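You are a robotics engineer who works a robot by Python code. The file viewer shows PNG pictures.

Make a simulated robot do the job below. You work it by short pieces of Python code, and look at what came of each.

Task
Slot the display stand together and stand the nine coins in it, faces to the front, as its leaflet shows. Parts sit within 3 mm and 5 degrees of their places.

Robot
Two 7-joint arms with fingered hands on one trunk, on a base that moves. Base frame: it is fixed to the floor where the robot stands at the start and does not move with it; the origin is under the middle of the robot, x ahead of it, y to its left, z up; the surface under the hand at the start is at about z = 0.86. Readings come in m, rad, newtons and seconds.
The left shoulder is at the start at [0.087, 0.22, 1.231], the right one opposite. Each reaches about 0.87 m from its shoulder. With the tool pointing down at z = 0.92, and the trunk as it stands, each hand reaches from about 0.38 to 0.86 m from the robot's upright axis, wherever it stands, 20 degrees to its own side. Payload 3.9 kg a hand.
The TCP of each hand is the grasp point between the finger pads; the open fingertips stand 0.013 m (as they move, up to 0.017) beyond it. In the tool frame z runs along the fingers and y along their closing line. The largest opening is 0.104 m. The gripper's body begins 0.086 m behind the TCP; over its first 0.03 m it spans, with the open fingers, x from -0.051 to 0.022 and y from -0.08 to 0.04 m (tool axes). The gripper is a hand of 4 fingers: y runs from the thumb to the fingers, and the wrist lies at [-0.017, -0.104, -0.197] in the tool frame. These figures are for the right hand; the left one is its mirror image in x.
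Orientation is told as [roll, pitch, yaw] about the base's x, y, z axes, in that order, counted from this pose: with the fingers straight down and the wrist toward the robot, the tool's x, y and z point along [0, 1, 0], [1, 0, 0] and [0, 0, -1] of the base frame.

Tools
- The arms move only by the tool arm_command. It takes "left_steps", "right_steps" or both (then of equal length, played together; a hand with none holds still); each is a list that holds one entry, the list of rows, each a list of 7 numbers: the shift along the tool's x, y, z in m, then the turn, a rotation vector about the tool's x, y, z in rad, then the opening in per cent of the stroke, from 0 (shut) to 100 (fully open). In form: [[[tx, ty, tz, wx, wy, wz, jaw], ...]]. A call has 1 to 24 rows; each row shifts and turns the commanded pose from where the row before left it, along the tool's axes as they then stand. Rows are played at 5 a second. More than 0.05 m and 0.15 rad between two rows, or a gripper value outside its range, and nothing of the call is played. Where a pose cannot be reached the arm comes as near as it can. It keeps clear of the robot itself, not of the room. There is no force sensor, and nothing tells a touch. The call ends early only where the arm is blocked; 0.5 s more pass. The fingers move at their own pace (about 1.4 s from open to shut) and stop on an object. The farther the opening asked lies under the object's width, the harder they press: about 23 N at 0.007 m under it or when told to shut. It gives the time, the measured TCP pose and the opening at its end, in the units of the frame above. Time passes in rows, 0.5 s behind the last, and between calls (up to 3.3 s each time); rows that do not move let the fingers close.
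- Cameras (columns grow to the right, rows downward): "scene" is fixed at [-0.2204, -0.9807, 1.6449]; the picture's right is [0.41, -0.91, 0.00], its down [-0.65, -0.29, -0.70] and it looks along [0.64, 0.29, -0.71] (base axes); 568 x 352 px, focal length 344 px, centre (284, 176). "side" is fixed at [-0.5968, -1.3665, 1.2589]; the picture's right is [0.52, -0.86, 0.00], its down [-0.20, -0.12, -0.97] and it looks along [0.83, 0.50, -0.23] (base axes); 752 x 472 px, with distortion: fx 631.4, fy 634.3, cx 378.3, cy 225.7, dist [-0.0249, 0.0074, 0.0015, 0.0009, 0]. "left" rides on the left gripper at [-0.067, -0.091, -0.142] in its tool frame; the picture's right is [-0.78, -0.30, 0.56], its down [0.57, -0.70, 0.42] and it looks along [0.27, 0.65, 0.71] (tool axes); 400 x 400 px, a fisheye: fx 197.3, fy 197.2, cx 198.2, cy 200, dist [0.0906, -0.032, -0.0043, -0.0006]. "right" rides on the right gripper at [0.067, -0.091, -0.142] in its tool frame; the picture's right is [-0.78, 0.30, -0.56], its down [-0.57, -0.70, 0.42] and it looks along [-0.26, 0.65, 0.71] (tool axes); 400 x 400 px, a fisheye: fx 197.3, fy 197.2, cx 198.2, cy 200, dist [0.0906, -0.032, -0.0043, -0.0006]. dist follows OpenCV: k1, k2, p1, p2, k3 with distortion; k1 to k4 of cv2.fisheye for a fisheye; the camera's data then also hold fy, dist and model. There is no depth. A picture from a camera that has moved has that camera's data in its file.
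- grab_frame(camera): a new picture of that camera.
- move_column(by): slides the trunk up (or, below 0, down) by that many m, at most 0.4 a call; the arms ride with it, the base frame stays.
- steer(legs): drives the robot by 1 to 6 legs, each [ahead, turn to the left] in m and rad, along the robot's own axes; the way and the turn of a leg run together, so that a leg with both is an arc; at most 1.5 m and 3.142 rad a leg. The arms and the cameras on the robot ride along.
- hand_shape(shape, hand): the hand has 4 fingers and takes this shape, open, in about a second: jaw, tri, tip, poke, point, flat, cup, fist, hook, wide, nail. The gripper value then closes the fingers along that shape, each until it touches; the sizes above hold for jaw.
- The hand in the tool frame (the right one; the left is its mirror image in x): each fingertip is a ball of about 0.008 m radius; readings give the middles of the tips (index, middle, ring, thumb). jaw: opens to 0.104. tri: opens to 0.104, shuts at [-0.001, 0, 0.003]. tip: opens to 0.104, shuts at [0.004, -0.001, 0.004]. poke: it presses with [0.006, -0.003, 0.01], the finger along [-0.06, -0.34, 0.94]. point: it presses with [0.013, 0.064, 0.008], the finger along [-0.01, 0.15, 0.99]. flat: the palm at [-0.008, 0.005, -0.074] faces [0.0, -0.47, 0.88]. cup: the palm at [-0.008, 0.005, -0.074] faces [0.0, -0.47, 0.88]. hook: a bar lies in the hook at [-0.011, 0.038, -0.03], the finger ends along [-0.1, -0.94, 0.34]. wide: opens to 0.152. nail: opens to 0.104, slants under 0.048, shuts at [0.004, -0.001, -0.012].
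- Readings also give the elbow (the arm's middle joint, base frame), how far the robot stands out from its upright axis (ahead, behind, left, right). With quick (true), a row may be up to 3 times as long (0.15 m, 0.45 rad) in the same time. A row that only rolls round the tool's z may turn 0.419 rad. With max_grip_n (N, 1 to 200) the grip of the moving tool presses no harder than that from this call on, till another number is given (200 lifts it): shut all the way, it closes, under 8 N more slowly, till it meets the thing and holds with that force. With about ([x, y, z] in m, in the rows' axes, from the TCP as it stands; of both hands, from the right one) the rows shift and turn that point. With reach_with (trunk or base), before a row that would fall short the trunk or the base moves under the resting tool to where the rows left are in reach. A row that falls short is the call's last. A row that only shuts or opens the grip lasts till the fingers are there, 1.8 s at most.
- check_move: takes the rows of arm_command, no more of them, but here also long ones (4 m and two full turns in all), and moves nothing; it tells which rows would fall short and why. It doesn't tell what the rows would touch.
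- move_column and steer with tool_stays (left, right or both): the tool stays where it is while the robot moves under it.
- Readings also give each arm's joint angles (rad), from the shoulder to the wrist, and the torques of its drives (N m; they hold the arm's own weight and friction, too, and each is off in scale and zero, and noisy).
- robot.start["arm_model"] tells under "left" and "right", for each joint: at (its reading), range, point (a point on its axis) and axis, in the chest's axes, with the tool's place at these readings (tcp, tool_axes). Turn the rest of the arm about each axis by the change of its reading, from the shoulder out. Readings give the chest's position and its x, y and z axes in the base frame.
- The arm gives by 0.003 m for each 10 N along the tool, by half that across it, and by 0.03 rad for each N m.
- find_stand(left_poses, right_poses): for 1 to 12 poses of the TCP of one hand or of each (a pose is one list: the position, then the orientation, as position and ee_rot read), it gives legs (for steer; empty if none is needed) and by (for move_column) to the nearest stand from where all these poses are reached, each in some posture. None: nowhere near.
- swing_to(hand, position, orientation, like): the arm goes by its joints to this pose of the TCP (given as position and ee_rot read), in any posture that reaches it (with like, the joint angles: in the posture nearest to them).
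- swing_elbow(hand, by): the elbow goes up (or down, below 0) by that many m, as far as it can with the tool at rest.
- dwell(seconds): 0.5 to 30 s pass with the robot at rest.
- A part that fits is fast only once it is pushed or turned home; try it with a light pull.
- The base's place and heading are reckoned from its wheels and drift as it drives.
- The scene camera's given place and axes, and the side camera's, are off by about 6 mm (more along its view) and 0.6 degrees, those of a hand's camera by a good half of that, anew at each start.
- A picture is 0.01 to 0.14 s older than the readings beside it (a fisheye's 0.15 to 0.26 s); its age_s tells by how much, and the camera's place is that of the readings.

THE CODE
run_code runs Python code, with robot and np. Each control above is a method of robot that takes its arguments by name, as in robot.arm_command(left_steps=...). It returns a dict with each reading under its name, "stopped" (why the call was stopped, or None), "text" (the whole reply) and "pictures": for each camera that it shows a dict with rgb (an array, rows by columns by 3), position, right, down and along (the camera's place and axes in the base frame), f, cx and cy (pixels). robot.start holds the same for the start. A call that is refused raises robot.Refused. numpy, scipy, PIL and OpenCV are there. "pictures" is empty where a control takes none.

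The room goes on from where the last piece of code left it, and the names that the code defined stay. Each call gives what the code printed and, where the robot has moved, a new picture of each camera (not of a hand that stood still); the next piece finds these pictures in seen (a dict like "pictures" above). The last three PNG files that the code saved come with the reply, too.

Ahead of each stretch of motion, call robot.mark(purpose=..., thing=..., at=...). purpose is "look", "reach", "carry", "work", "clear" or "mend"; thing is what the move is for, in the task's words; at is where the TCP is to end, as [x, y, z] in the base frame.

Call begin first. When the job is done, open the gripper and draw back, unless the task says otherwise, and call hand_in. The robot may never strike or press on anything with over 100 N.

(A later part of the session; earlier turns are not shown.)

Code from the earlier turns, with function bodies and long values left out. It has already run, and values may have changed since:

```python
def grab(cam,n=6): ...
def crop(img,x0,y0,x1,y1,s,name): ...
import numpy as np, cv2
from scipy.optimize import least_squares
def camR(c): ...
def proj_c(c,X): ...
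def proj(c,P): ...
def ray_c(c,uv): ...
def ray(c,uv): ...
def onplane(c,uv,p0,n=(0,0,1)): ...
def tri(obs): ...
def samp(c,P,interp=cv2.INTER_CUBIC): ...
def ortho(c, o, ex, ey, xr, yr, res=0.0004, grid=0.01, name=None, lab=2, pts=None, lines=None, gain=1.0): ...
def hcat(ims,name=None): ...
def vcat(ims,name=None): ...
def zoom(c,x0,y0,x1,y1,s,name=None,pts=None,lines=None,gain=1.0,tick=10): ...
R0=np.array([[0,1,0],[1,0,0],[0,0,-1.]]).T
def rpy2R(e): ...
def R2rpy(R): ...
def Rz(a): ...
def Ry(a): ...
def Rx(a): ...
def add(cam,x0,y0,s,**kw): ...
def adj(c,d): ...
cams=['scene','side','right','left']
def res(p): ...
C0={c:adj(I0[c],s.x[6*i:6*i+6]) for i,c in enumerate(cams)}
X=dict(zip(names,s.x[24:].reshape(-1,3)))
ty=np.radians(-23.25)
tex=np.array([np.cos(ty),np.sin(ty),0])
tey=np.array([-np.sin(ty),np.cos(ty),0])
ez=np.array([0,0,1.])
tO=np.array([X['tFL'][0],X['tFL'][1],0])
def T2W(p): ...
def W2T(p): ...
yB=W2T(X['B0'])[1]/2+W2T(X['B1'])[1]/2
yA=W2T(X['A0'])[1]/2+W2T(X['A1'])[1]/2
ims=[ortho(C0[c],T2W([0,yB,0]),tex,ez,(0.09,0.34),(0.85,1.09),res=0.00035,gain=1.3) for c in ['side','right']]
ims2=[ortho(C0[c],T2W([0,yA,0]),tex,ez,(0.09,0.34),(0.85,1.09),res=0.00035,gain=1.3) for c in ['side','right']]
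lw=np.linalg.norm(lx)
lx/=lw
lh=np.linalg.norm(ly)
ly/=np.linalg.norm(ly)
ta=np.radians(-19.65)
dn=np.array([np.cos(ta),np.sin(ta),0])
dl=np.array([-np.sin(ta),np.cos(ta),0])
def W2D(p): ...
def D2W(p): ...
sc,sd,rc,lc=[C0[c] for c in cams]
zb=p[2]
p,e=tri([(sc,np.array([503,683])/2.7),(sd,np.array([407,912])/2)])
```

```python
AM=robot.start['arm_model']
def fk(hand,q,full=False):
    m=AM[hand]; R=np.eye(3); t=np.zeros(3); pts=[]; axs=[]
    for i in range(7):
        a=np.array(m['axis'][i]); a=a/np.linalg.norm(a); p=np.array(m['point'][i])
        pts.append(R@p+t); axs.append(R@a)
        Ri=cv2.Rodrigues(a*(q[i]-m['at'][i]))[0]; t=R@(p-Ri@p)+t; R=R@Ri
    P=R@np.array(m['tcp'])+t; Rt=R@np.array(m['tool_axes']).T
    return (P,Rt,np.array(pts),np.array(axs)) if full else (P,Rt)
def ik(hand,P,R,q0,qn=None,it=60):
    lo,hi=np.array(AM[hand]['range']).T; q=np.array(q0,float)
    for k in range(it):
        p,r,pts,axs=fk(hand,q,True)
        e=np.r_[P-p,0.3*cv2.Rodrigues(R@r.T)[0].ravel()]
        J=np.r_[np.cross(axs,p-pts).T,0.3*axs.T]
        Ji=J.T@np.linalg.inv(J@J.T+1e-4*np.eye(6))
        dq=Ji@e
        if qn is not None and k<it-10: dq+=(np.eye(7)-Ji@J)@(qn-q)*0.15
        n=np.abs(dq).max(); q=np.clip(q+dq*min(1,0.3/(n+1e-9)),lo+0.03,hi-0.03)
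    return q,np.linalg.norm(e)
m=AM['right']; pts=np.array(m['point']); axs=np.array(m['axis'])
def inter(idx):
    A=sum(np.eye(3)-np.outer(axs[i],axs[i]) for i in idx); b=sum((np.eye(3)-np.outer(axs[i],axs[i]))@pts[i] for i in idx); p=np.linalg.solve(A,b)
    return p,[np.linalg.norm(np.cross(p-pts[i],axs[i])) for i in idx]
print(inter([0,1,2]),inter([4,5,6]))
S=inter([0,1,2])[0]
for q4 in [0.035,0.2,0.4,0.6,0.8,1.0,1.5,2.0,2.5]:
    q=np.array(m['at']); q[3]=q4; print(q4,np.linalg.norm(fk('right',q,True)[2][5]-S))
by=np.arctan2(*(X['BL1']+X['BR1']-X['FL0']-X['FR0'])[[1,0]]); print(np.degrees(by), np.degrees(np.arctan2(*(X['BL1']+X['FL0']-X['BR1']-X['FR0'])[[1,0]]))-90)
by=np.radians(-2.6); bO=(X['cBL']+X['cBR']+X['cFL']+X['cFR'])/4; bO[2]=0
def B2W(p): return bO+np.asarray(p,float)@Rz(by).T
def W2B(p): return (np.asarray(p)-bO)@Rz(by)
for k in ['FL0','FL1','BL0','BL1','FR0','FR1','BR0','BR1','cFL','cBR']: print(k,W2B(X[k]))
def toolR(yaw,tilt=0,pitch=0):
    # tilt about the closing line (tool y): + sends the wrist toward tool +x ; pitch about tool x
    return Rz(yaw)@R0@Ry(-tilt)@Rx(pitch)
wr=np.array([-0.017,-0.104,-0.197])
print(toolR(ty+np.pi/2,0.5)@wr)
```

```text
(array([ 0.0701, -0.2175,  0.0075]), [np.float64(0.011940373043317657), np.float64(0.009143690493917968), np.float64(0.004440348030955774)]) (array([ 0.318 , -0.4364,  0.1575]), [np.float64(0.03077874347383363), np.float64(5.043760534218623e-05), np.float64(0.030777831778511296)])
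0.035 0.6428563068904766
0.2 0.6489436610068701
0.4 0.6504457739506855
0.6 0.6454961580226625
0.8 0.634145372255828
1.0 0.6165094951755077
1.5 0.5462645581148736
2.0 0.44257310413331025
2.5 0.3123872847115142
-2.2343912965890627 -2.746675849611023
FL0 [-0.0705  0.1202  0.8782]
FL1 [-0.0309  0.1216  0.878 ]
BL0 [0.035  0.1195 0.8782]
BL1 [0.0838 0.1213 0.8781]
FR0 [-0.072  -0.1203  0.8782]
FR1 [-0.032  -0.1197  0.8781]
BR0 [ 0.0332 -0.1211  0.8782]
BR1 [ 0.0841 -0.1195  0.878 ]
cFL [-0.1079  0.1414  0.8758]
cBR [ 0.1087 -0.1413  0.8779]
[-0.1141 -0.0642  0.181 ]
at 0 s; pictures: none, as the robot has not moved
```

```python
d2r=np.pi/180
def poses(ts=40,th=20):
    L={}
    L['pickA']=(T2W([0.235,-0.018,0.925]),toolR(ty+np.pi/2,ts*d2r))
    L['pickAup']=(T2W([0.235,-0.018,0.96]),toolR(ty+np.pi/2,ts*d2r))
    L['placeR']=(B2W([0.02,-0.12,0.925]),toolR(by+np.pi/2,ts*d2r))
    L['placeL']=(B2W([0.02,0.12,0.925]),toolR(by+np.pi/2,ts*d2r))
    L['shelf1']=(T2W([0.176,-0.118,0.88]),toolR(ty+np.pi/2,th*d2r))
    L['shelfP']=(B2W([-0.065,0,0.915]),toolR(by,th*d2r))
    L['riser1']=(T2W([0.17,-0.32,0.885]),toolR(ty+np.pi/2,0))
    L['riserP']=(B2W([-0.087,0,0.9]),toolR(by,0))
    L['star1']=(T2W([0.057,-0.029,0.905]),toolR(ty,0))
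    L['star2']=(T2W([0.326,-0.188,0.905]),toolR(ty,0))
    L['coin9']=(T2W([0.31,-0.49,0.92]),toolR(ty,0))
    L['coin1']=(T2W([0.02,-0.49,0.92]),toolR(ty,0))
    L['starP']=(B2W([0.087,-0.07,1.14]),toolR(by,0))
    return L
def wristpos(P,R): return P+R@wr
for hd in [0,15,30,45,60]:
    h=hd*d2r
    # extent of the rounded base toward the table
    ext=(0.235-0.1)*np.cos(h)+(0.225-0.1)*np.sin(h)+0.1
    d=0.415-ext-0.025
    best=None
    for l in np.arange(-0.5,-0.1,0.01):
        c=D2W([d,l,0]); Sw=c+Rz(ta+h)@np.array([0.07,-0.2175,0])
        ds={k:np.linalg.norm((wristpos(*v)-Sw)[:2]) for k,v in poses().items()}
        w=max(ds[k] for k in ['pickA','placeR'])
        if best is None or w<best[0]: best=(w,l,ds,c,W2D(Sw))
    print(hd,'d',round(d,3),'l',round(best[1],2),best[3],best[4],{k:round(v,3) for k,v in best[2].items()})
```

```text
0 d 0.155 l -0.2 [ 0.0787 -0.2405  0.    ] [ 0.225  -0.4175  0.    ] {'pickA': np.float64(0.635), 'pickAup': np.float64(0.635), 'placeR': np.float64(0.629), 'placeL': np.float64(0.403), 'shelf1': np.float64(0.577), 'shelfP': np.float64(0.344), 'riser1': np.float64(0.555), 'riserP': np.float64(0.405), 'star1': np.float64(0.583), 'star2': np.float64(0.668), 'coin9': np.float64(0.563), 'coin1': np.float64(0.274), 'starP': np.float64(0.529)}
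15 d 0.127 l -0.23 [ 0.0425 -0.2594  0.    ] [ 0.2512 -0.422   0.    ] {'pickA': np.float64(0.617), 'pickAup': np.float64(0.617), 'placeR': np.float64(0.612), 'placeL': np.float64(0.383), 'shelf1': np.float64(0.556), 'shelfP': np.float64(0.326), 'riser1': np.float64(0.53), 'riserP': np.float64(0.39), 'star1': np.float64(0.572), 'star2': np.float64(0.647), 'coin9': np.float64(0.536), 'coin1': np.float64(0.248), 'starP': np.float64(0.508)}
30 d 0.111 l -0.27 [ 0.0134 -0.2915  0.    ] [ 0.28   -0.4234  0.    ] {'pickA': np.float64(0.596), 'pickAup': np.float64(0.596), 'placeR': np.float64(0.596), 'placeL': np.float64(0.364), 'shelf1': np.float64(0.533), 'shelfP': np.float64(0.312), 'riser1': np.float64(0.502), 'riserP': np.float64(0.378), 'star1': np.float64(0.558), 'star2': np.float64(0.622), 'coin9': np.float64(0.508), 'coin1': np.float64(0.219), 'starP': np.float64(0.488)}
45 d 0.106 l -0.32 [-0.0076 -0.3371  0.    ] [ 0.3094 -0.4243  0.    ] {'pickA': np.float64(0.575), 'pickAup': np.float64(0.575), 'placeR': np.float64(0.582), 'placeL': np.float64(0.347), 'shelf1': np.float64(0.509), 'shelfP': np.float64(0.3), 'riser1': np.float64(0.473), 'riserP': np.float64(0.368), 'star1': np.float64(0.545), 'star2': np.float64(0.597), 'coin9': np.float64(0.478), 'coin1': np.float64(0.19), 'starP': np.float64(0.468)}
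60 d 0.114 l -0.39 [-0.0236 -0.4057  0.    ] [ 0.3376 -0.4381  0.    ] {'pickA': np.float64(0.565), 'pickAup': np.float64(0.565), 'placeR': np.float64(0.558), 'placeL': np.float64(0.321), 'shelf1': np.float64(0.495), 'shelfP': np.float64(0.278), 'riser1': np.float64(0.448), 'riserP': np.float64(0.348), 'star1': np.float64(0.545), 'star2': np.float64(0.581), 'coin9': np.float64(0.45), 'coin1': np.float64(0.165), 'starP': np.float64(0.44)}
at 0 s; pictures: none, as the robot has not moved
```

```python
rng=np.random.default_rng(0)
def sols(hand,P,R,stand,zc,n=14):
    Rb=Rz(stand[2]); Pc=Rb.T@(P-np.array([stand[0],stand[1],zc])); Rc=Rb.T@R
    lo,hi=np.array(AM[hand]['range']).T; out=[]
    for i in range(n):
        q0=np.array([rng.uniform(-0.5,1.8),rng.uniform(0.2,1.8),rng.uniform(-1,1.2),rng.uniform(0.6,2.2),rng.uniform(-1,2),rng.uniform(-1.9,0),rng.uniform(-1,1)])
        q,e=ik(hand,Pc,Rc,q0,it=30)
        if e<1e-3:
            el=Rb@fk(hand,q,True)[2][3]+[stand[0],stand[1],zc]
            mg=np.minimum(q-lo,hi-q); mg[3]=min(mg[3],hi[3]-q[3])
            out.append((mg.min(),q,el))
    return sorted(out,key=lambda a:-a[0])
stand=(0.02,-0.285,8*d2r)
for k,(P,R) in poses().items():
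    for zc in (1.15,1.25,1.35,1.43):
        o=sols('right',P,R,stand,zc,8)
        print(k,zc,len(o),(round(o[0][0],2),np.round(o[0][1],2),np.round(o[0][2],2)) if o else '')
```

```text
pickA 1.15 8 (np.float64(0.98), array([ 1.33,  0.58, -1.38,  1.17,  0.78, -0.65,  0.01]), array([ 0.42, -0.52,  1.12]))
pickA 1.25 8 (np.float64(0.82), array([ 1.15,  0.41, -1.32,  0.95,  0.59, -0.53,  0.  ]), array([ 0.41, -0.49,  1.16]))
pickA 1.35 3 (np.float64(0.24), array([ 1.13,  0.03, -1.55,  0.28,  0.91, -0.19, -0.18]), array([ 0.37, -0.39,  1.22]))
pickA 1.43 0 
pickAup 1.15 8 (np.float64(0.96), array([ 1.27,  0.55, -1.16,  1.2 ,  0.76, -0.79, -0.14]), array([ 0.42, -0.52,  1.11]))
pickAup 1.25 8 (np.float64(0.88), array([ 1.21,  0.48, -1.35,  1.05,  0.65, -0.58,  0.02]), array([ 0.42, -0.5 ,  1.18]))
pickAup 1.35 8 (np.float64(0.65), array([ 1.17,  0.29, -1.6 ,  0.68,  0.59, -0.3 ,  0.22]), array([ 0.4 , -0.45,  1.24]))
pickAup 1.43 0 
placeR 1.15 7 (np.float64(0.22), array([-0.7 ,  1.15,  1.05,  1.08,  2.1 , -1.79, -2.47]), array([ 0.04, -0.77,  1.09]))
placeR 1.25 8 (np.float64(0.42), array([-0.64,  1.37, -0.16,  0.62, -0.18,  1.59, -0.07]), array([ 0.08, -0.78,  1.2 ]))
placeR 1.35 0 
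placeR 1.43 0 
placeL 1.15 6 (np.float64(0.24), array([-0.85,  0.53,  1.11,  2.27,  1.96, -1.52, -1.94]), array([-0.07, -0.67,  1.  ]))
placeL 1.25 7 (np.float64(0.32), array([-0.61,  0.27,  0.98,  2.17,  1.61, -1.69, -2.11]), array([-0.03, -0.6 ,  1.02]))
placeL 1.35 6 (np.float64(0.49), array([-0.67,  0.31,  0.76,  1.95,  1.57, -1.47, -2.34]), array([-0.04, -0.61,  1.13]))
placeL 1.43 8 (np.float64(0.46), array([ 0.4 ,  1.62, -1.8 ,  1.4 , -2.37, -0.95,  2.55]), array([ 0.2 , -0.78,  1.42]))
shelf1 1.15 8 (np.float64(0.95), array([ 0.88,  0.71, -0.83,  1.56,  0.92, -0.98, -0.26]), array([ 0.38, -0.6 ,  1.03]))
shelf1 1.25 8 (np.float64(1.1), array([ 0.92,  0.72, -1.13,  1.41,  0.92, -0.68, -0.17]), array([ 0.38, -0.59,  1.13]))
shelf1 1.35 8 (np.float64(0.96), array([ 0.89,  0.56, -1.28,  1.12,  0.92, -0.45, -0.21]), array([ 0.38, -0.56,  1.21]))
shelf1 1.43 7 (np.float64(0.66), array([ 1.03,  0.32, -1.71,  0.69,  1.52, -0.15, -0.46]), array([ 0.38, -0.48,  1.29]))
shelfP 1.15 7 (np.float64(0.07), array([-0.13,  0.08,  1.39,  2.44,  0.65, -1.85, -0.93]), array([ 0.09, -0.55,  0.87]))
shelfP 1.25 5 (np.float64(0.21), array([ 0.16, -0.12,  1.57,  2.3 ,  0.41, -1.71, -1.33]), array([ 0.17, -0.48,  0.96]))
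shelfP 1.35 4 (np.float64(0.31), array([-0.6 , -0.09,  0.91,  2.12,  0.69, -1.04, -0.95]), array([-0.03, -0.5 ,  1.1 ]))
shelfP 1.43 8 (np.float64(0.3), array([-0.85,  0.21,  0.5 ,  1.88,  0.69, -0.56, -0.65]), array([-0.09, -0.57,  1.23]))
riser1 1.15 8 (np.float64(0.77), array([ 0.52,  1.08, -0.41,  1.75,  1.53, -1.2 , -0.55]), array([ 0.29, -0.71,  1.05]))
riser1 1.25 8 (np.float64(0.89), array([ 0.49,  1.03, -0.58,  1.62,  1.51, -1.01, -0.67]), array([ 0.29, -0.7 ,  1.13]))
riser1 1.35 8 (np.float64(1.0), array([ 0.41,  0.76, -0.49,  1.37,  1.35, -1.  , -0.87]), array([ 0.28, -0.65,  1.16]))
riser1 1.43 8 (np.float64(1.02), array([ 0.48,  0.63, -0.57,  1.06,  1.42, -0.89, -1.09]), array([ 0.3 , -0.62,  1.23]))
riserP 1.15 6 (np.float64(0.18), array([-0.97,  0.37,  1.19,  2.25,  1.45, -1.35, -0.49]), array([-0.11, -0.62,  1.01]))
riserP 1.25 6 (np.float64(0.38), array([-0.7 ,  0.17,  1.11,  2.14,  1.16, -1.41, -0.71]), array([-0.06, -0.58,  1.03]))
riserP 1.35 6 (np.float64(0.48), array([-0.58,  0.08,  1.05,  1.92,  1.04, -1.3 , -0.92]), array([-0.03, -0.55,  1.1 ]))
riserP 1.43 8 (np.float64(0.49), array([-0.66,  0.19,  0.83,  1.7 ,  1.15, -1.01, -0.98]), array([-0.05, -0.58,  1.2 ]))
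star1 1.15 5 (np.float64(0.22), array([ 1.  ,  0.1 , -0.85,  1.3 ,  0.18, -1.79,  1.49]), array([ 0.38, -0.42,  1.01]))
star1 1.25 4 (np.float64(0.14), array([ 0.72, -0.26, -0.46,  1.02, -0.45, -1.5 ,  1.26]), array([ 0.29, -0.36,  1.05]))
star1 1.35 8 (np.float64(0.48), array([ 0.98,  0.08, -1.31,  0.92,  0.36, -1.33,  1.8 ]), array([ 0.36, -0.42,  1.19]))
star1 1.43 3 (np.float64(0.18), array([ 1.05, -0.22, -1.84,  0.31,  0.82, -0.95,  1.86]), array([ 0.32, -0.34,  1.27]))
star2 1.15 8 (np.float64(0.73), array([ 1.13,  0.52, -0.85,  0.91,  0.54, -1.28,  1.11]), array([ 0.41, -0.52,  1.07]))
star2 1.25 8 (np.float64(0.65), array([ 1.08,  0.41, -0.97,  0.69,  0.54, -1.05,  1.17]), array([ 0.41, -0.5 ,  1.15]))
star2 1.35 0 
star2 1.43 0 
coin9 1.15 8 (np.float64(0.83), array([ 0.46,  1.32, -0.47,  1.68,  0.84, -1.18,  1.01]), array([ 0.26, -0.75,  1.09]))
coin9 1.25 8 (np.float64(0.96), array([ 0.37,  1.15, -0.51,  1.56,  0.65, -1.04,  1.02]), array([ 0.26, -0.73,  1.14]))
coin9 1.35 8 (np.float64(1.14), array([ 0.35,  0.96, -0.58,  1.33,  0.48, -0.87,  1.03]), array([ 0.26, -0.7 ,  1.19]))
coin9 1.43 8 (np.float64(1.03), array([ 0.54,  0.96, -1.07,  1.07,  0.51, -0.58,  1.33]), array([ 0.3 , -0.68,  1.29]))
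coin1 1.15 0 
coin1 1.25 5 (np.float64(0.06), array([-0.43, -0.09, -0.03,  2.45, -0.3 , -1.44,  0.34]), array([ 0.03, -0.48,  0.97]))
coin1 1.35 7 (np.float64(0.3), array([-0.55,  0.03, -0.09,  2.21, -0.29, -1.12,  0.54]), array([-0.01, -0.51,  1.09]))
coin1 1.43 8 (np.float64(0.55), array([-0.54,  0.37, -0.25,  1.97, -0.31, -0.93,  0.99]), array([ 0.  , -0.6 ,  1.19]))
starP 1.15 5 (np.float64(0.3), array([-0.57,  1.27,  1.34,  1.62,  1.49, -1.71, -0.2 ]), array([ 0.08, -0.78,  1.11]))
starP 1.25 8 (np.float64(0.31), array([-0.84,  1.13,  1.22,  1.75,  1.57, -1.37, -0.23]), array([ 0.02, -0.77,  1.21]))
starP 1.35 7 (np.float64(0.46), array([-0.69,  0.95,  1.01,  1.78,  1.39, -1.29, -0.31]), array([ 0.02, -0.75,  1.24]))
starP 1.43 8 (np.float64(0.44), array([-0.2 ,  0.59,  1.05,  1.72,  0.93, -1.57, -0.57]), array([ 0.1 , -0.68,  1.21]))
at 0 s; pictures: none, as the robot has not moved
```

```python
LOG=[]
def state(r):
    return {k:v for k,v in r.items() if k not in('pictures','text','arm_model')}
S0=state(robot.start)
robot.mark(purpose='reach',thing='display stand side panel',at=[0.52,-0.65,1.19])
r=robot.steer(legs=[[0,-1.518],[0.285,0],[0,1.693]])
print(r['text']); ST=state(r); LOG.append(ST)
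```

```text
time: 9.8
left_position: [0.5571, -0.219, 1.1168]
left_ee_rot: [0.0, -0.001, 0.154]
left_width: 0.1035
left_shape: jaw
left_fingertips: [[-0.0121, 0.0592, 0.003], [0.0112, 0.0604, 0.0033], [0.0357, 0.0604, 0.0], [0.0006, -0.0602, 0.0009]]
left_joint angles: [0.984, 0.316, -0.705, 1.972, 0.44, -2.005, 1.107]
left_joint torques: [17.1, 0.02, 8.2, 2.51, -0.85, 0.52, 0.18]
left_elbow: [0.3171, 0.0169, 1.0932]
right_position: [0.5133, -0.6596, 1.1892]
right_ee_rot: [-0.001, 0.0, 0.154]
right_width: 0.1033
right_shape: jaw
right_fingertips: [[0.0123, 0.0593, 0.0033], [-0.0112, 0.0599, 0.0045], [-0.0343, 0.0599, 0.0002], [-0.0003, -0.0596, 0.0009]]
right_joint angles: [0.024, 1.14, 0.717, 2.213, 1.312, -1.815, 0.346]
right_joint torques: [9.15, 11.93, 8.53, 1.16, -0.77, 0.72, 0.16]
right_elbow: [0.1908, -0.7531, 1.1202]
trunk travel left (down, up): [-0.675, 0.265]
robot x, y, heading: [0.0186, -0.2797, 0.151]
stands out: [0.618, 0.243, 0.318, 0.567]
chest position: [0.0193, -0.2813, 1.2219]
chest axes: [[0.9882, 0.1531, 0.0], [-0.1531, 0.9882, 0.0005], [0.0001, -0.0005, 1.0]]
at 10 s; pictures: scene, right, left, side
```

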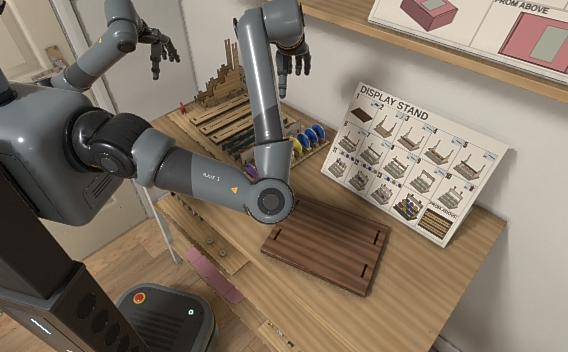

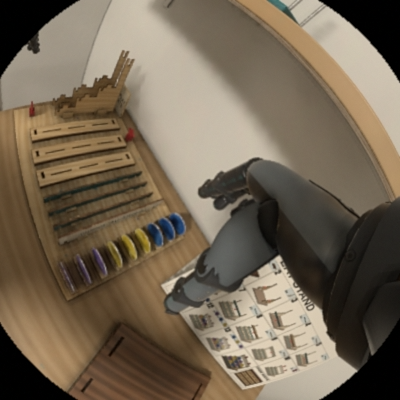

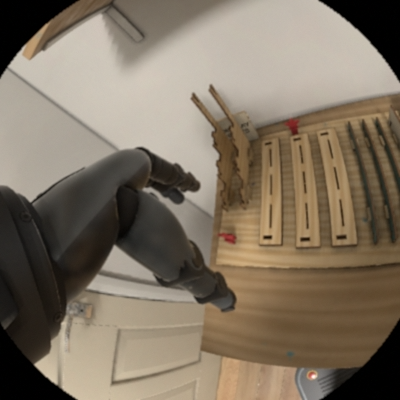

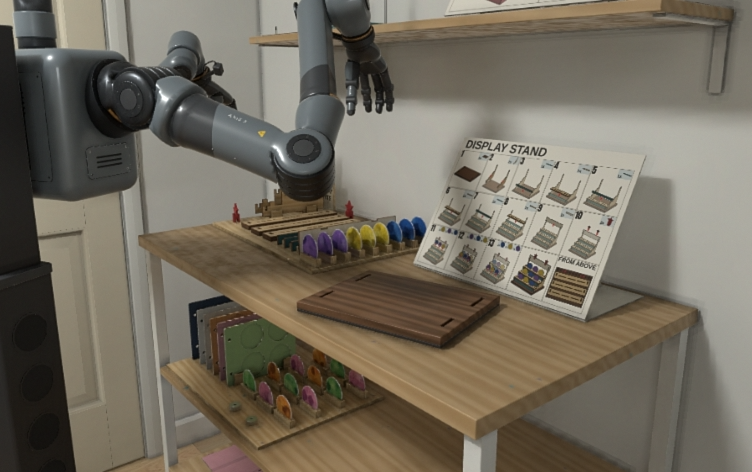

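```python
print({k:r[k] for k in ['right_position','right_ee_rot']}, seen['right']['position'], seen['right']['right'])
I1={c:grab(c,6) for c in ['scene','side','left','right']}
print(I1['right']['position'],I1['right']['right'])
a=ortho(I1['right'],T2W([0,0,0.8807]),-tey,tex,(-0.03,0.58),(-0.03,0.37),res=0.0004,grid=0.02,lab=1,name='a.png',gain=1.3)
a=ortho(I1['left'],T2W([0,0,0.8807]),-tey,tex,(-0.03,0.58),(-0.03,0.37),res=0.0004,grid=0.02,lab=1,name='b.png',gain=1.3)
zoom(I1['right'],40,160,210,310,9,'c.png',gain=1.3)
```

```text
{'right_position': [0.5133, -0.6596, 1.1892], 'right_ee_rot': [-0.001, 0.0, 0.154]} [ 0.4139 -0.606   1.3321] [ 0.4116 -0.7209  0.5576]
[ 0.4139 -0.606   1.3321] [ 0.4116 -0.7209  0.5576]
at 10 s; pictures: a.png, b.png, c.png
```

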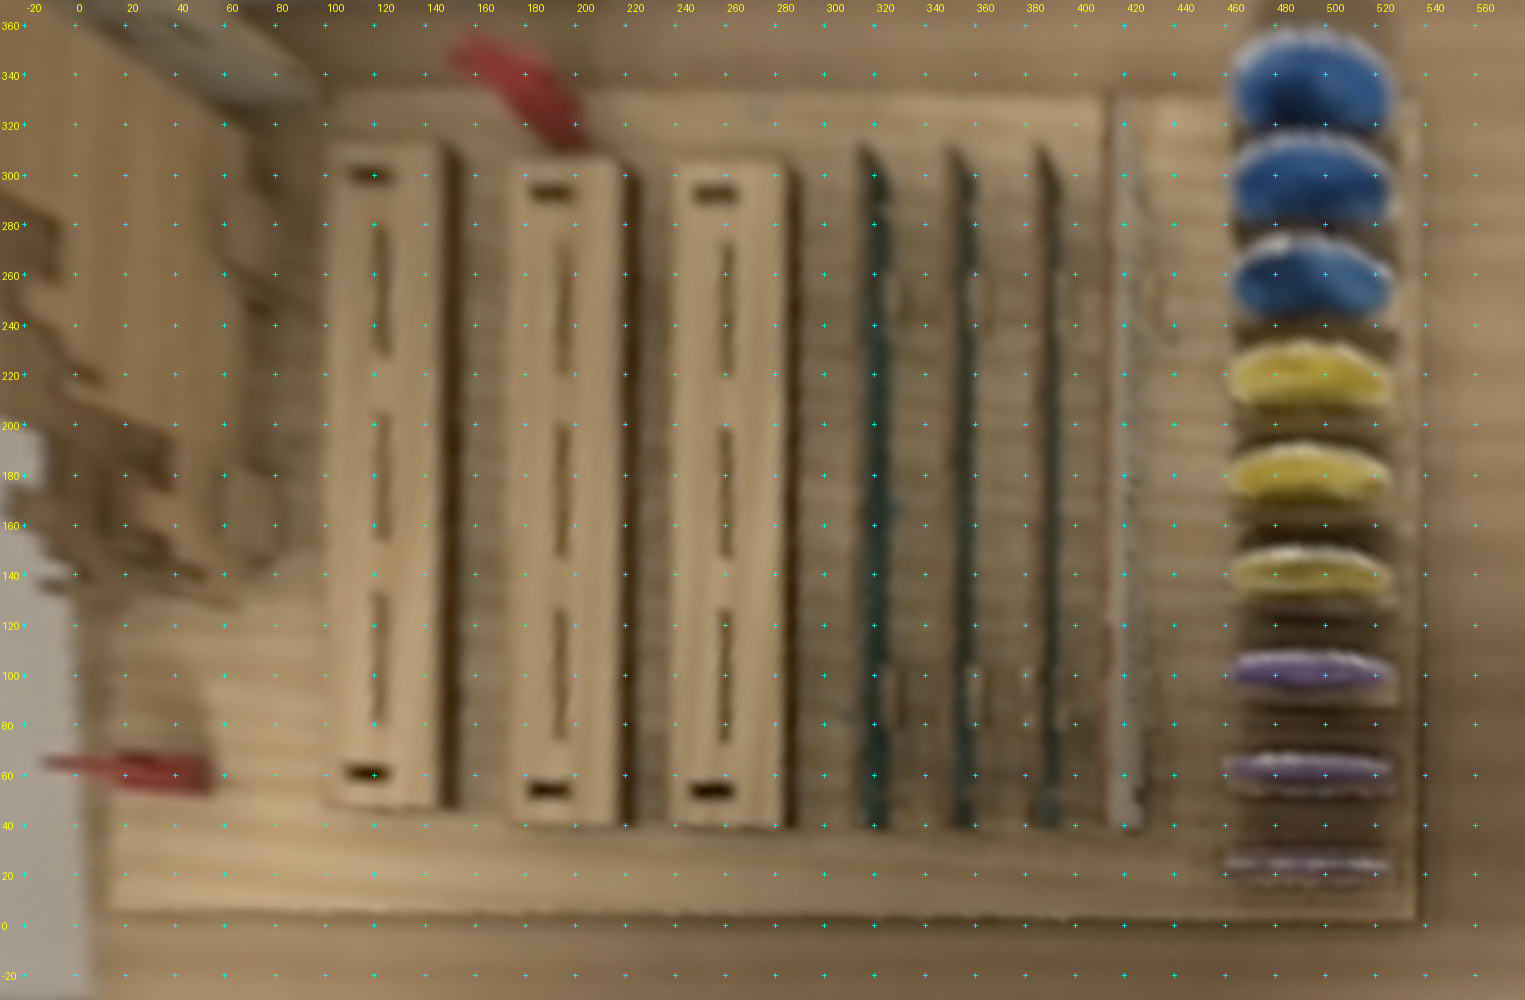

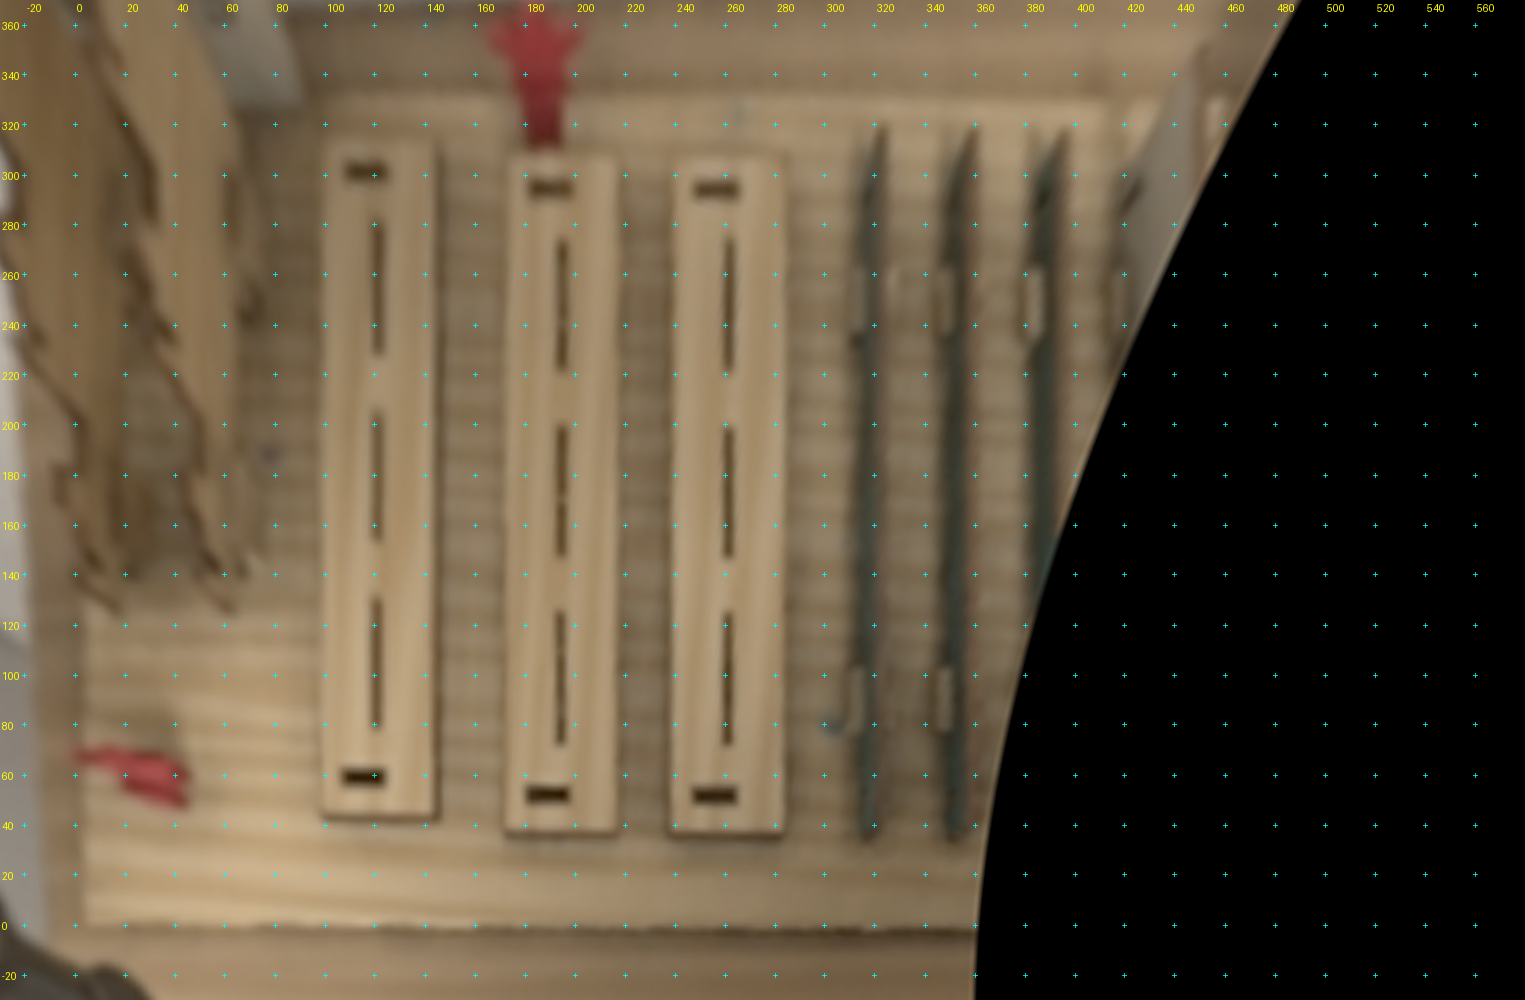

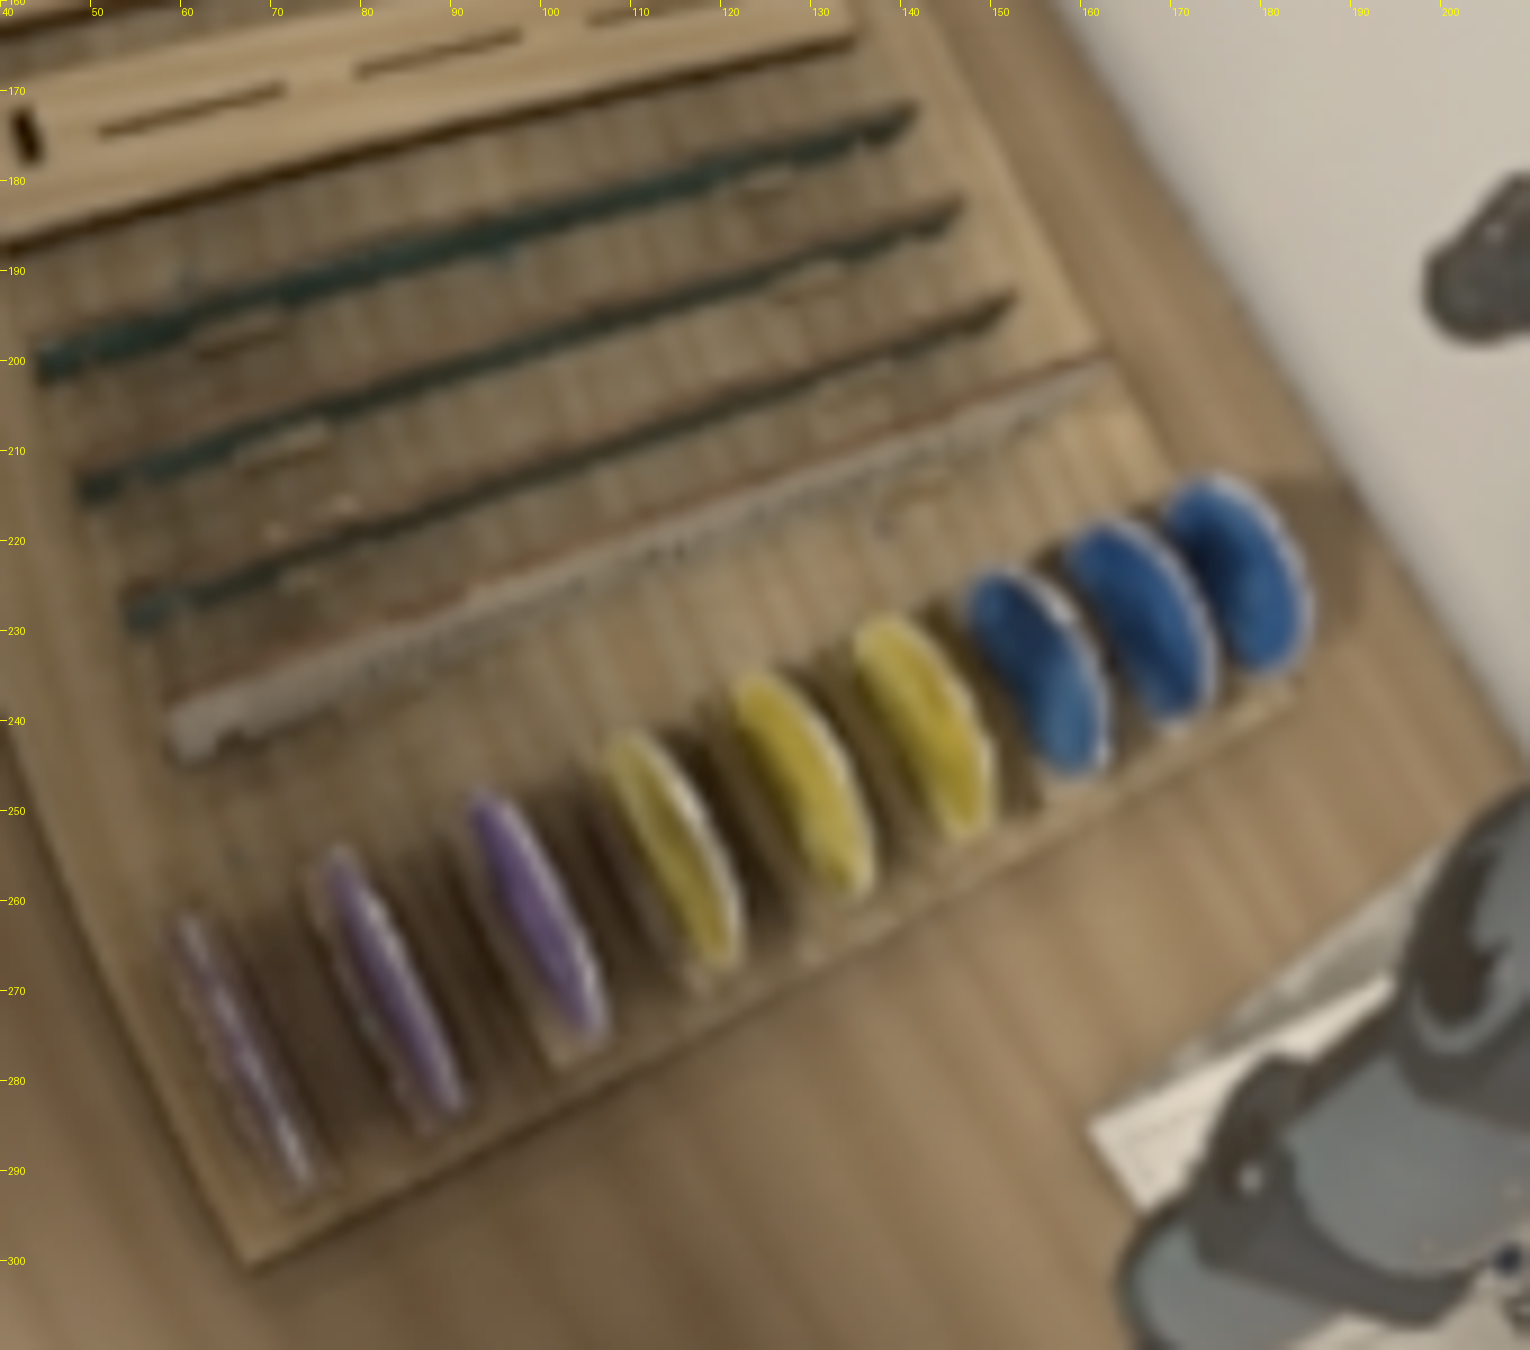

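```python
lib2=r'''
from scipy.ndimage import gaussian_filter
from scipy.special import erf
def fitrect(c,p,ex,ey,a,b,mar=2.6,sig=None,free=False,search=3,mask=None):
    # dark rectangle a (along ex) by b (along ey) on a plane: sub-pixel centre
    p=np.asarray(p,float); n=np.cross(ex,ey)
    cor=np.array([p+i*a/2*ex+j*b/2*ey for i in(-1,1) for j in(-1,1)]); uv=proj(c,cor)
    x0,y0=np.floor(uv.min(0)-mar-search-1).astype(int); x1,y1=np.ceil(uv.max(0)+mar+search+1).astype(int)
    H,W=c['rgb'].shape[:2]
    if x0<0 or y0<0 or x1>W or y1>H: return None
    U=np.stack(np.meshgrid(np.arange(x0,x1)+.5,np.arange(y0,y1)+.5),-1)
    g=c['rgb'][y0:y1,x0:x1,:2].astype(float).mean(-1)
    Q=onplane(c,U,p,n)-p; qa=Q@ex; qb=Q@ey
    ga=np.hypot(*np.gradient(qa)); gb=np.hypot(*np.gradient(qb))
    def model(t):
        s=t[2]*2**.5; aa,bb=(a*t[3],b*t[4]) if free else (a,b)
        da=qa-t[0]*1e-3; db=qb-t[1]*1e-3
        return .25*(erf((da+aa/2)/ga/s)-erf((da-aa/2)/ga/s))*(erf((db+bb/2)/gb/s)-erf((db-bb/2)/gb/s))
    def win(t): return (np.abs(qa-t[0]*1e-3)<a/2+mar*ga)&(np.abs(qb-t[1]*1e-3)<b/2+mar*gb)
    def rs(t,w,full=False):
        m=model(t)[w]; A=np.c_[np.ones(w.sum()),qa[w]*50,qb[w]*50,m]
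        k=np.linalg.lstsq(A,g[w],rcond=None)[0]; e=g[w]-A@k
        return (e,k) if full else e
    best=None
    for i in np.arange(-search,search+.1,1):
        for j in np.arange(-search,search+.1,1):
            t=np.array([i*ga.mean()*1e3,j*gb.mean()*1e3,0.8,1,1]); w=win(t)
            if w.sum()<12: continue
            e,k=rs(t,w,True); sc=k[3]/(e.std()+3)
            if best is None or sc<best[0]: best=(sc,t)
    if best is None: return None
    t=best[1]
    for it in range(2):
        w=win(t); m=5 if free else 3
        s=least_squares(lambda z:np.r_[rs(np.r_[z,t[m:]],w),(z[2]-0.8)*(60 if free else 10)],t[:m],diff_step=None,x_scale=1,bounds=([-30,-30,.35,.3,.3][:m],[30,30,2.5,3,3][:m])); t=np.r_[s.x,t[m:]]
    e,k=rs(t,w,True); q=p+t[0]*1e-3*ex+t[1]*1e-3*ey
    return dict(p=q,uv=proj(c,q),t=t,contrast=-k[3]/k[0],rms=e.std()/k[0],px=(ga.mean(),gb.mean()))
def adjc(c,d):
    # correction in the camera's own frame
    c=dict(c); R=camR(c); c['position']=c['position']+R@d[:3]; R=R@cv2.Rodrigues(np.asarray(d[3:6],float))[0]
    c['right'],c['down'],c['along']=R.T; return c
def adjw(c,d):
    c=dict(c); R=Rz(d[2])@camR(c); c['position']=Rz(d[2])@c['position']+[d[0],d[1],0]
    c['right'],c['down'],c['along']=R.T; return c
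'''
open('lib2.py','w').write(lib2); exec(lib2)
bex=Rz(by)[:,0]; bey=Rz(by)[:,1]
LM={}  # name: centre, ex, ey, a, b
for k,(x,y,a) in dict(FL=(-0.051,0.12,0.04),BL=(0.059,0.12,0.05),FR=(-0.051,-0.12,0.04),BR=(0.059,-0.12,0.05)).items(): LM[k]=[B2W([x,y,0.878]),bex,bey,a,0.006]
for i in '123':
    n,f=X['s'+i+'n'],X['s'+i+'f']
    LM['s'+i+'n']=[n.copy(),tex,tey,0.006,0.018]; LM['s'+i+'f']=[f.copy(),tex,tey,0.006,0.018]
    for j in (-1,0,1): LM['s%sc%d'%(i,j+1)]=[(n+f)/2-0.005*tey+j*0.074*tex,tex,tey,0.052,0.0035]
for nm,c in [('sc0',C0['scene']),('sd0',C0['side']),('r0',C0['right']),('l0',C0['left']),('r1',I1['right']),('l1',I1['left'])]:
    for k,v in LM.items():
        if np.arccos((v[0]-c['position'])@c['along']/np.linalg.norm(v[0]-c['position']))>1.05: continue
        f=fitrect(c,*v,free=True,search=2 if nm[1] in 'cd0' else 4)
        if f: print(nm,k,np.round(f['t'][:3],2),np.round(f['t'][3:]*[v[3],v[4]]*1e3,1),round(f['contrast'],2),round(f['rms'],3),np.round(np.array(f['px'])*1e3,1))
```

```text
sc0 FL [-0.14  0.88  0.42] [40.9  5.5] 0.8 0.097 [3.1 2.8]
sc0 BL [0.36 0.45 0.39] [49.4  5.6] 0.79 0.089 [3.6 3. ]
sc0 FR [-1.26  0.1   0.5 ] [40.4  5.3] 0.9 0.093 [2.9 2.4]
sc0 BR [-0.83 -0.53  0.45] [51.   5.1] 0.88 0.109 [3.4 2.5]
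sc0 s1n [-0.88 -0.24  0.35] [ 6.9 16.8] 0.72 0.06 [4.4 6. ]
sc0 s1f [-1.83 -2.02  0.47] [ 1.8 14.4] 2.51 0.081 [5.6 6.5]
sc0 s1c0 [-1.7  -1.21  0.39] [55.  1.] 2.37 0.038 [4.6 6.1]
sc0 s1c1 [ 1.04 -1.26  0.35] [48.  1.] 2.07 0.041 [5.  6.2]
sc0 s1c2 [ 0.91 -0.45  0.4 ] [53.4  1. ] 2.46 0.054 [5.3 6.4]
sc0 s2n [-0.59 -2.3   0.36] [ 6.6 16.6] 0.73 0.073 [4.3 5.6]
sc0 s2f [-1.08 -1.89  0.53] [ 1.8 17.3] 2.66 0.085 [5.4 6.1]
sc0 s2c0 [-0.52 -0.12  0.46] [53.6  1. ] 2.21 0.04 [4.5 5.6]
sc0 s2c1 [-0.6  -0.18  0.46] [54.6  1. ] 2.54 0.032 [4.8 5.8]
sc0 s2c2 [-0.58 -1.12  0.39] [55.3  1. ] 2.01 0.038 [5.1 6. ]
sc0 s3n [-1.49 -1.76  0.37] [ 6.2 16.4] 0.8 0.086 [4.2 5.2]
sc0 s3f [-0.91 -1.19  0.47] [ 1.8 16.1] 2.33 0.113 [5.2 5.7]
sc0 s3c0 [-1.   -1.19  0.43] [54.6  1. ] 2.31 0.04 [4.3 5.3]
sc0 s3c1 [-1.69 -1.29  0.48] [53.2  1. ] 2.52 0.05 [4.7 5.4]
sc0 s3c2 [-0.98 -0.62  0.39] [54.3  1. ] 2.4 0.043 [5.  5.6]
sd0 FL [-1.51  0.61  0.73] [36.9  1.8] 2.58 0.075 [4.3 3.6]
sd0 BL [ 0.24 -0.22  0.66] [45.1  1.8] 2.24 0.067 [5.2 3.9]
sd0 FR [-0.84 -0.28  0.6 ] [38.7  6.2] 0.8 0.067 [3.8 2.3]
sd0 BR [-1.23 -0.97  0.61] [47.9  5.7] 0.83 0.071 [4.6 2.5]
sd0 s1n [0.08 2.71 0.42] [1.8 5.4] 3.72 0.172 [ 5.4 10.9]
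sd0 s1f [ 9.45 26.91  0.54] [9.4 5.4] 1.86 0.154 [ 7.5 11.8]
sd0 s1c0 [30.   30.    1.03] [27.7  1. ] 6.83 0.084 [ 5.7 11. ]
sd0 s1c1 [-21.13  28.45   0.79] [26.  10.5] 0.53 0.066 [ 6.4 11.3]
sd0 s1c2 [ 3.1  30.    0.72] [59.2 10.5] 0.62 0.096 [ 7.  11.5]
sd0 s2n [15.22 26.03  1.  ] [18.   5.4] 6.55 0.22 [ 5.1 10. ]
sd0 s2f [-6.73 25.02  0.94] [18.   5.4] 5.36 0.151 [ 7.1 10.8]
sd0 s2c0 [26.23 30.    0.94] [124.5  10.5] 1.85 0.04 [ 5.5 10.2]
sd0 s2c1 [ 1.16 29.87  0.86] [116.1  10.5] 1.72 0.043 [ 6.1 10.5]
sd0 s2c2 [ 4.03 28.88  0.83] [103.   10.5] 1.6 0.038 [ 6.7 10.6]
sd0 s3n [13.7  23.21  0.87] [18.   5.4] 4.56 0.21 [5.  9.3]
sd0 s3f [-5.59 20.03  0.49] [18.   5.4] 2.27 0.19 [ 7.  10.1]
sd0 s3c0 [ 4.39 27.96  0.83] [89.6  1. ] 13.92 0.035 [5.3 9.4]
sd0 s3c1 [ 5.91 27.06  0.77] [116.3   1.1] 12.75 0.042 [5.9 9.7]
sd0 s3c2 [12.26 26.35  0.65] [110.2  10.5] 1.16 0.115 [6.6 9.9]
r0 FL [-0.58  0.39  0.74] [41.7  4.8] 0.79 0.071 [2.7 3.2]
r0 BL [ 0.46 -0.04  0.8 ] [49.8  4.2] 0.9 0.062 [2.7 3.4]
r0 BR [ 1.39 -2.37  0.84] [62.  10.7] 0.38 0.064 [3.4 5.5]
r0 s1n [ 0.29 -0.34  0.77] [ 5.6 17.3] 0.92 0.032 [2.8 2.9]
r0 s1f [-0.2  -0.82  0.72] [ 6.2 15.6] 0.68 0.038 [4.6 3.8]
r0 s1c0 [-0.65 -0.36  0.82] [54.5  1. ] 2.57 0.025 [3.1 3. ]
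r0 s1c1 [-0.13 -0.19  0.71] [52.1  2.8] 0.84 0.024 [3.6 3.3]
r0 s1c2 [1.63 0.42 0.76] [54.2  3. ] 0.83 0.029 [4.2 3.6]
r0 s2n [ 0.54 -0.76  0.72] [ 6.4 18.1] 0.78 0.036 [2.7 2.7]
r0 s2f [-0.17 -1.23  0.71] [ 7.3 18. ] 0.52 0.047 [4.5 3.5]
r0 s2c0 [0.75 0.09 0.81] [53.1  1. ] 2.31 0.024 [3.  2.8]
r0 s2c1 [1.22 0.1  0.88] [54.8  1. ] 2.86 0.021 [3.5 3. ]
r0 s2c2 [-0.03 -0.18  0.85] [54.1  1. ] 2.57 0.021 [4.  3.3]
r0 s3n [-0.19 -0.62  0.94] [ 4.5 17.5] 1.17 0.029 [2.7 2.5]
r0 s3f [ 0.13 -0.21  0.7 ] [ 5.  17.3] 0.8 0.038 [4.5 3.3]
r0 s3c0 [-0.1  -0.49  0.88] [54.5  1.1] 2.5 0.029 [2.9 2.6]
r0 s3c1 [0.33 0.01 0.71] [52.   4.4] 0.49 0.037 [3.4 2.9]
r0 s3c2 [1.46 0.2  0.84] [49.2  1. ] 2.53 0.029 [4.  3.1]
l0 s1n [ 0.05 -0.01  0.83] [ 6.6 17.9] 0.77 0.026 [2.3 2.1]
l0 s1f [-0.88 -0.45  0.74] [ 6.7 17.2] 0.66 0.033 [4.2 2.8]
l0 s1c0 [-0.55 -0.24  0.92] [53.8  1. ] 2.59 0.021 [2.5 2.2]
l0 s1c1 [-0.68 -0.17  0.8 ] [52.3  1.9] 1.19 0.025 [3.1 2.4]
l0 s1c2 [0.08 0.04 0.77] [53.4  2.8] 0.9 0.019 [3.7 2.7]
l0 s2n [ 0.22 -0.26  0.77] [ 6.5 17.9] 0.75 0.029 [2.2 2.2]
l0 s2f [-0.89 -0.56  0.68] [ 6.8 18.1] 0.57 0.033 [4.1 3. ]
l0 s2c0 [0.21 0.06 0.76] [52.3  1.9] 1.24 0.021 [2.5 2.4]
l0 s2c1 [-0.44  0.15  0.87] [53.4  1. ] 2.67 0.019 [3.  2.6]
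l0 s2c2 [-0.23 -0.02  0.82] [54.8  1. ] 2.41 0.019 [3.6 2.8]
l0 s3f [-0.67 -0.06  0.65] [ 6.1 16.8] 0.64 0.045 [4.1 3.3]
l0 s3c1 [-0.8  -0.25  0.73] [52.2  2.2] 0.99 0.019 [3.  2.9]
l0 s3c2 [-0.62  0.14  0.76] [52.6  1.1] 2.13 0.016 [3.6 3.2]
r1 BL [3.48 5.02 0.87] [50.6  6.5] 0.81 0.066 [2.2 2.2]
r1 s1n [5.04 0.71 0.75] [ 5.5 16.4] 1.02 0.035 [2.8 3.6]
r1 s1f [ 2.89 -0.98  0.75] [ 3.7 16. ] 1.28 0.048 [3.7 4.3]
r1 s1c0 [4.4  0.75 0.77] [55.1  1. ] 2.52 0.026 [2.8 3.7]
r1 s1c1 [ 2.63 -0.26  0.7 ] [51.2  1. ] 2.21 0.026 [3.1 3.9]
r1 s1c2 [3.77 0.2  0.68] [52.4  1. ] 2.73 0.025 [3.4 4.1]
r1 s2n [4.64 1.22 0.69] [ 6.1 17.6] 0.85 0.046 [2.6 3.1]
r1 s2f [ 2.33 -0.33  0.71] [ 6.1 17.2] 0.81 0.039 [3.5 3.8]
r1 s2c0 [4.77 1.9  0.73] [53.  1.] 2.26 0.024 [2.6 3.2]
r1 s2c1 [3.64 1.18 0.76] [55.1  1. ] 2.59 0.023 [2.9 3.4]
r1 s2c2 [2.47 0.21 0.81] [53.6  1. ] 2.63 0.027 [3.2 3.6]
r1 s3n [3.4  1.53 0.77] [ 6.2 17. ] 0.98 0.041 [2.4 2.8]
r1 s3f [1.89 0.49 0.64] [ 7.1 17.2] 0.68 0.042 [3.4 3.4]
r1 s3c0 [3.15 1.61 0.79] [54.2  1.3] 2.06 0.029 [2.5 2.8]
r1 s3c1 [2.27 1.33 0.69] [51.4  3.7] 0.65 0.028 [2.8 3. ]
r1 s3c2 [2.69 1.02 0.78] [53.1  2.4] 1.07 0.024 [3.1 3.2]
l1 s1n [3.29 2.62 0.89] [ 6.8 17.8] 0.89 0.029 [2.1 2.1]
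l1 s1f [4.39 1.14 0.77] [ 6.6 17. ] 0.76 0.034 [3.4 2.6]
l1 s1c0 [2.47 2.42 1.  ] [53.8  1. ] 2.76 0.02 [2.2 2.1]
l1 s1c1 [2.91 1.96 0.85] [52.2  2.9] 0.81 0.019 [2.6 2.3]
l1 s1c2 [5.23 1.73 0.83] [53.7  3.6] 0.74 0.022 [3.1 2.5]
l1 s2n [2.81 1.95 0.81] [ 6.6 18. ] 0.84 0.038 [1.9 1.9]
l1 s2f [4.13 0.92 0.74] [ 6.9 18.6] 0.66 0.031 [3.2 2.4]
l1 s2c0 [3.2  1.79 0.74] [54.2  3.5] 0.67 0.025 [2.1 1.9]
l1 s2c1 [3.73 1.5  0.87] [53.9  3.3] 0.84 0.024 [2.4 2.1]
l1 s2c2 [4.06 1.16 0.8 ] [53.5  4.1] 0.66 0.022 [2.9 2.3]
l1 s3n [1.55 0.64 0.88] [ 7.  18.1] 0.81 0.026 [1.8 1.8]
l1 s3f [3.79 0.4  0.75] [ 6.6 18.5] 0.72 0.027 [3.1 2.4]
l1 s3c0 [2.16 0.67 0.85] [53.8  2.7] 0.98 0.031 [2.  1.9]
l1 s3c1 [2.46 0.39 0.7 ] [51.9  3.6] 0.7 0.022 [2.3 2.1]
l1 s3c2 [4.16 0.24 0.87] [52.8  1. ] 2.52 0.026 [2.8 2.2]
at 10 s; pictures: none, as the robot has not moved
```

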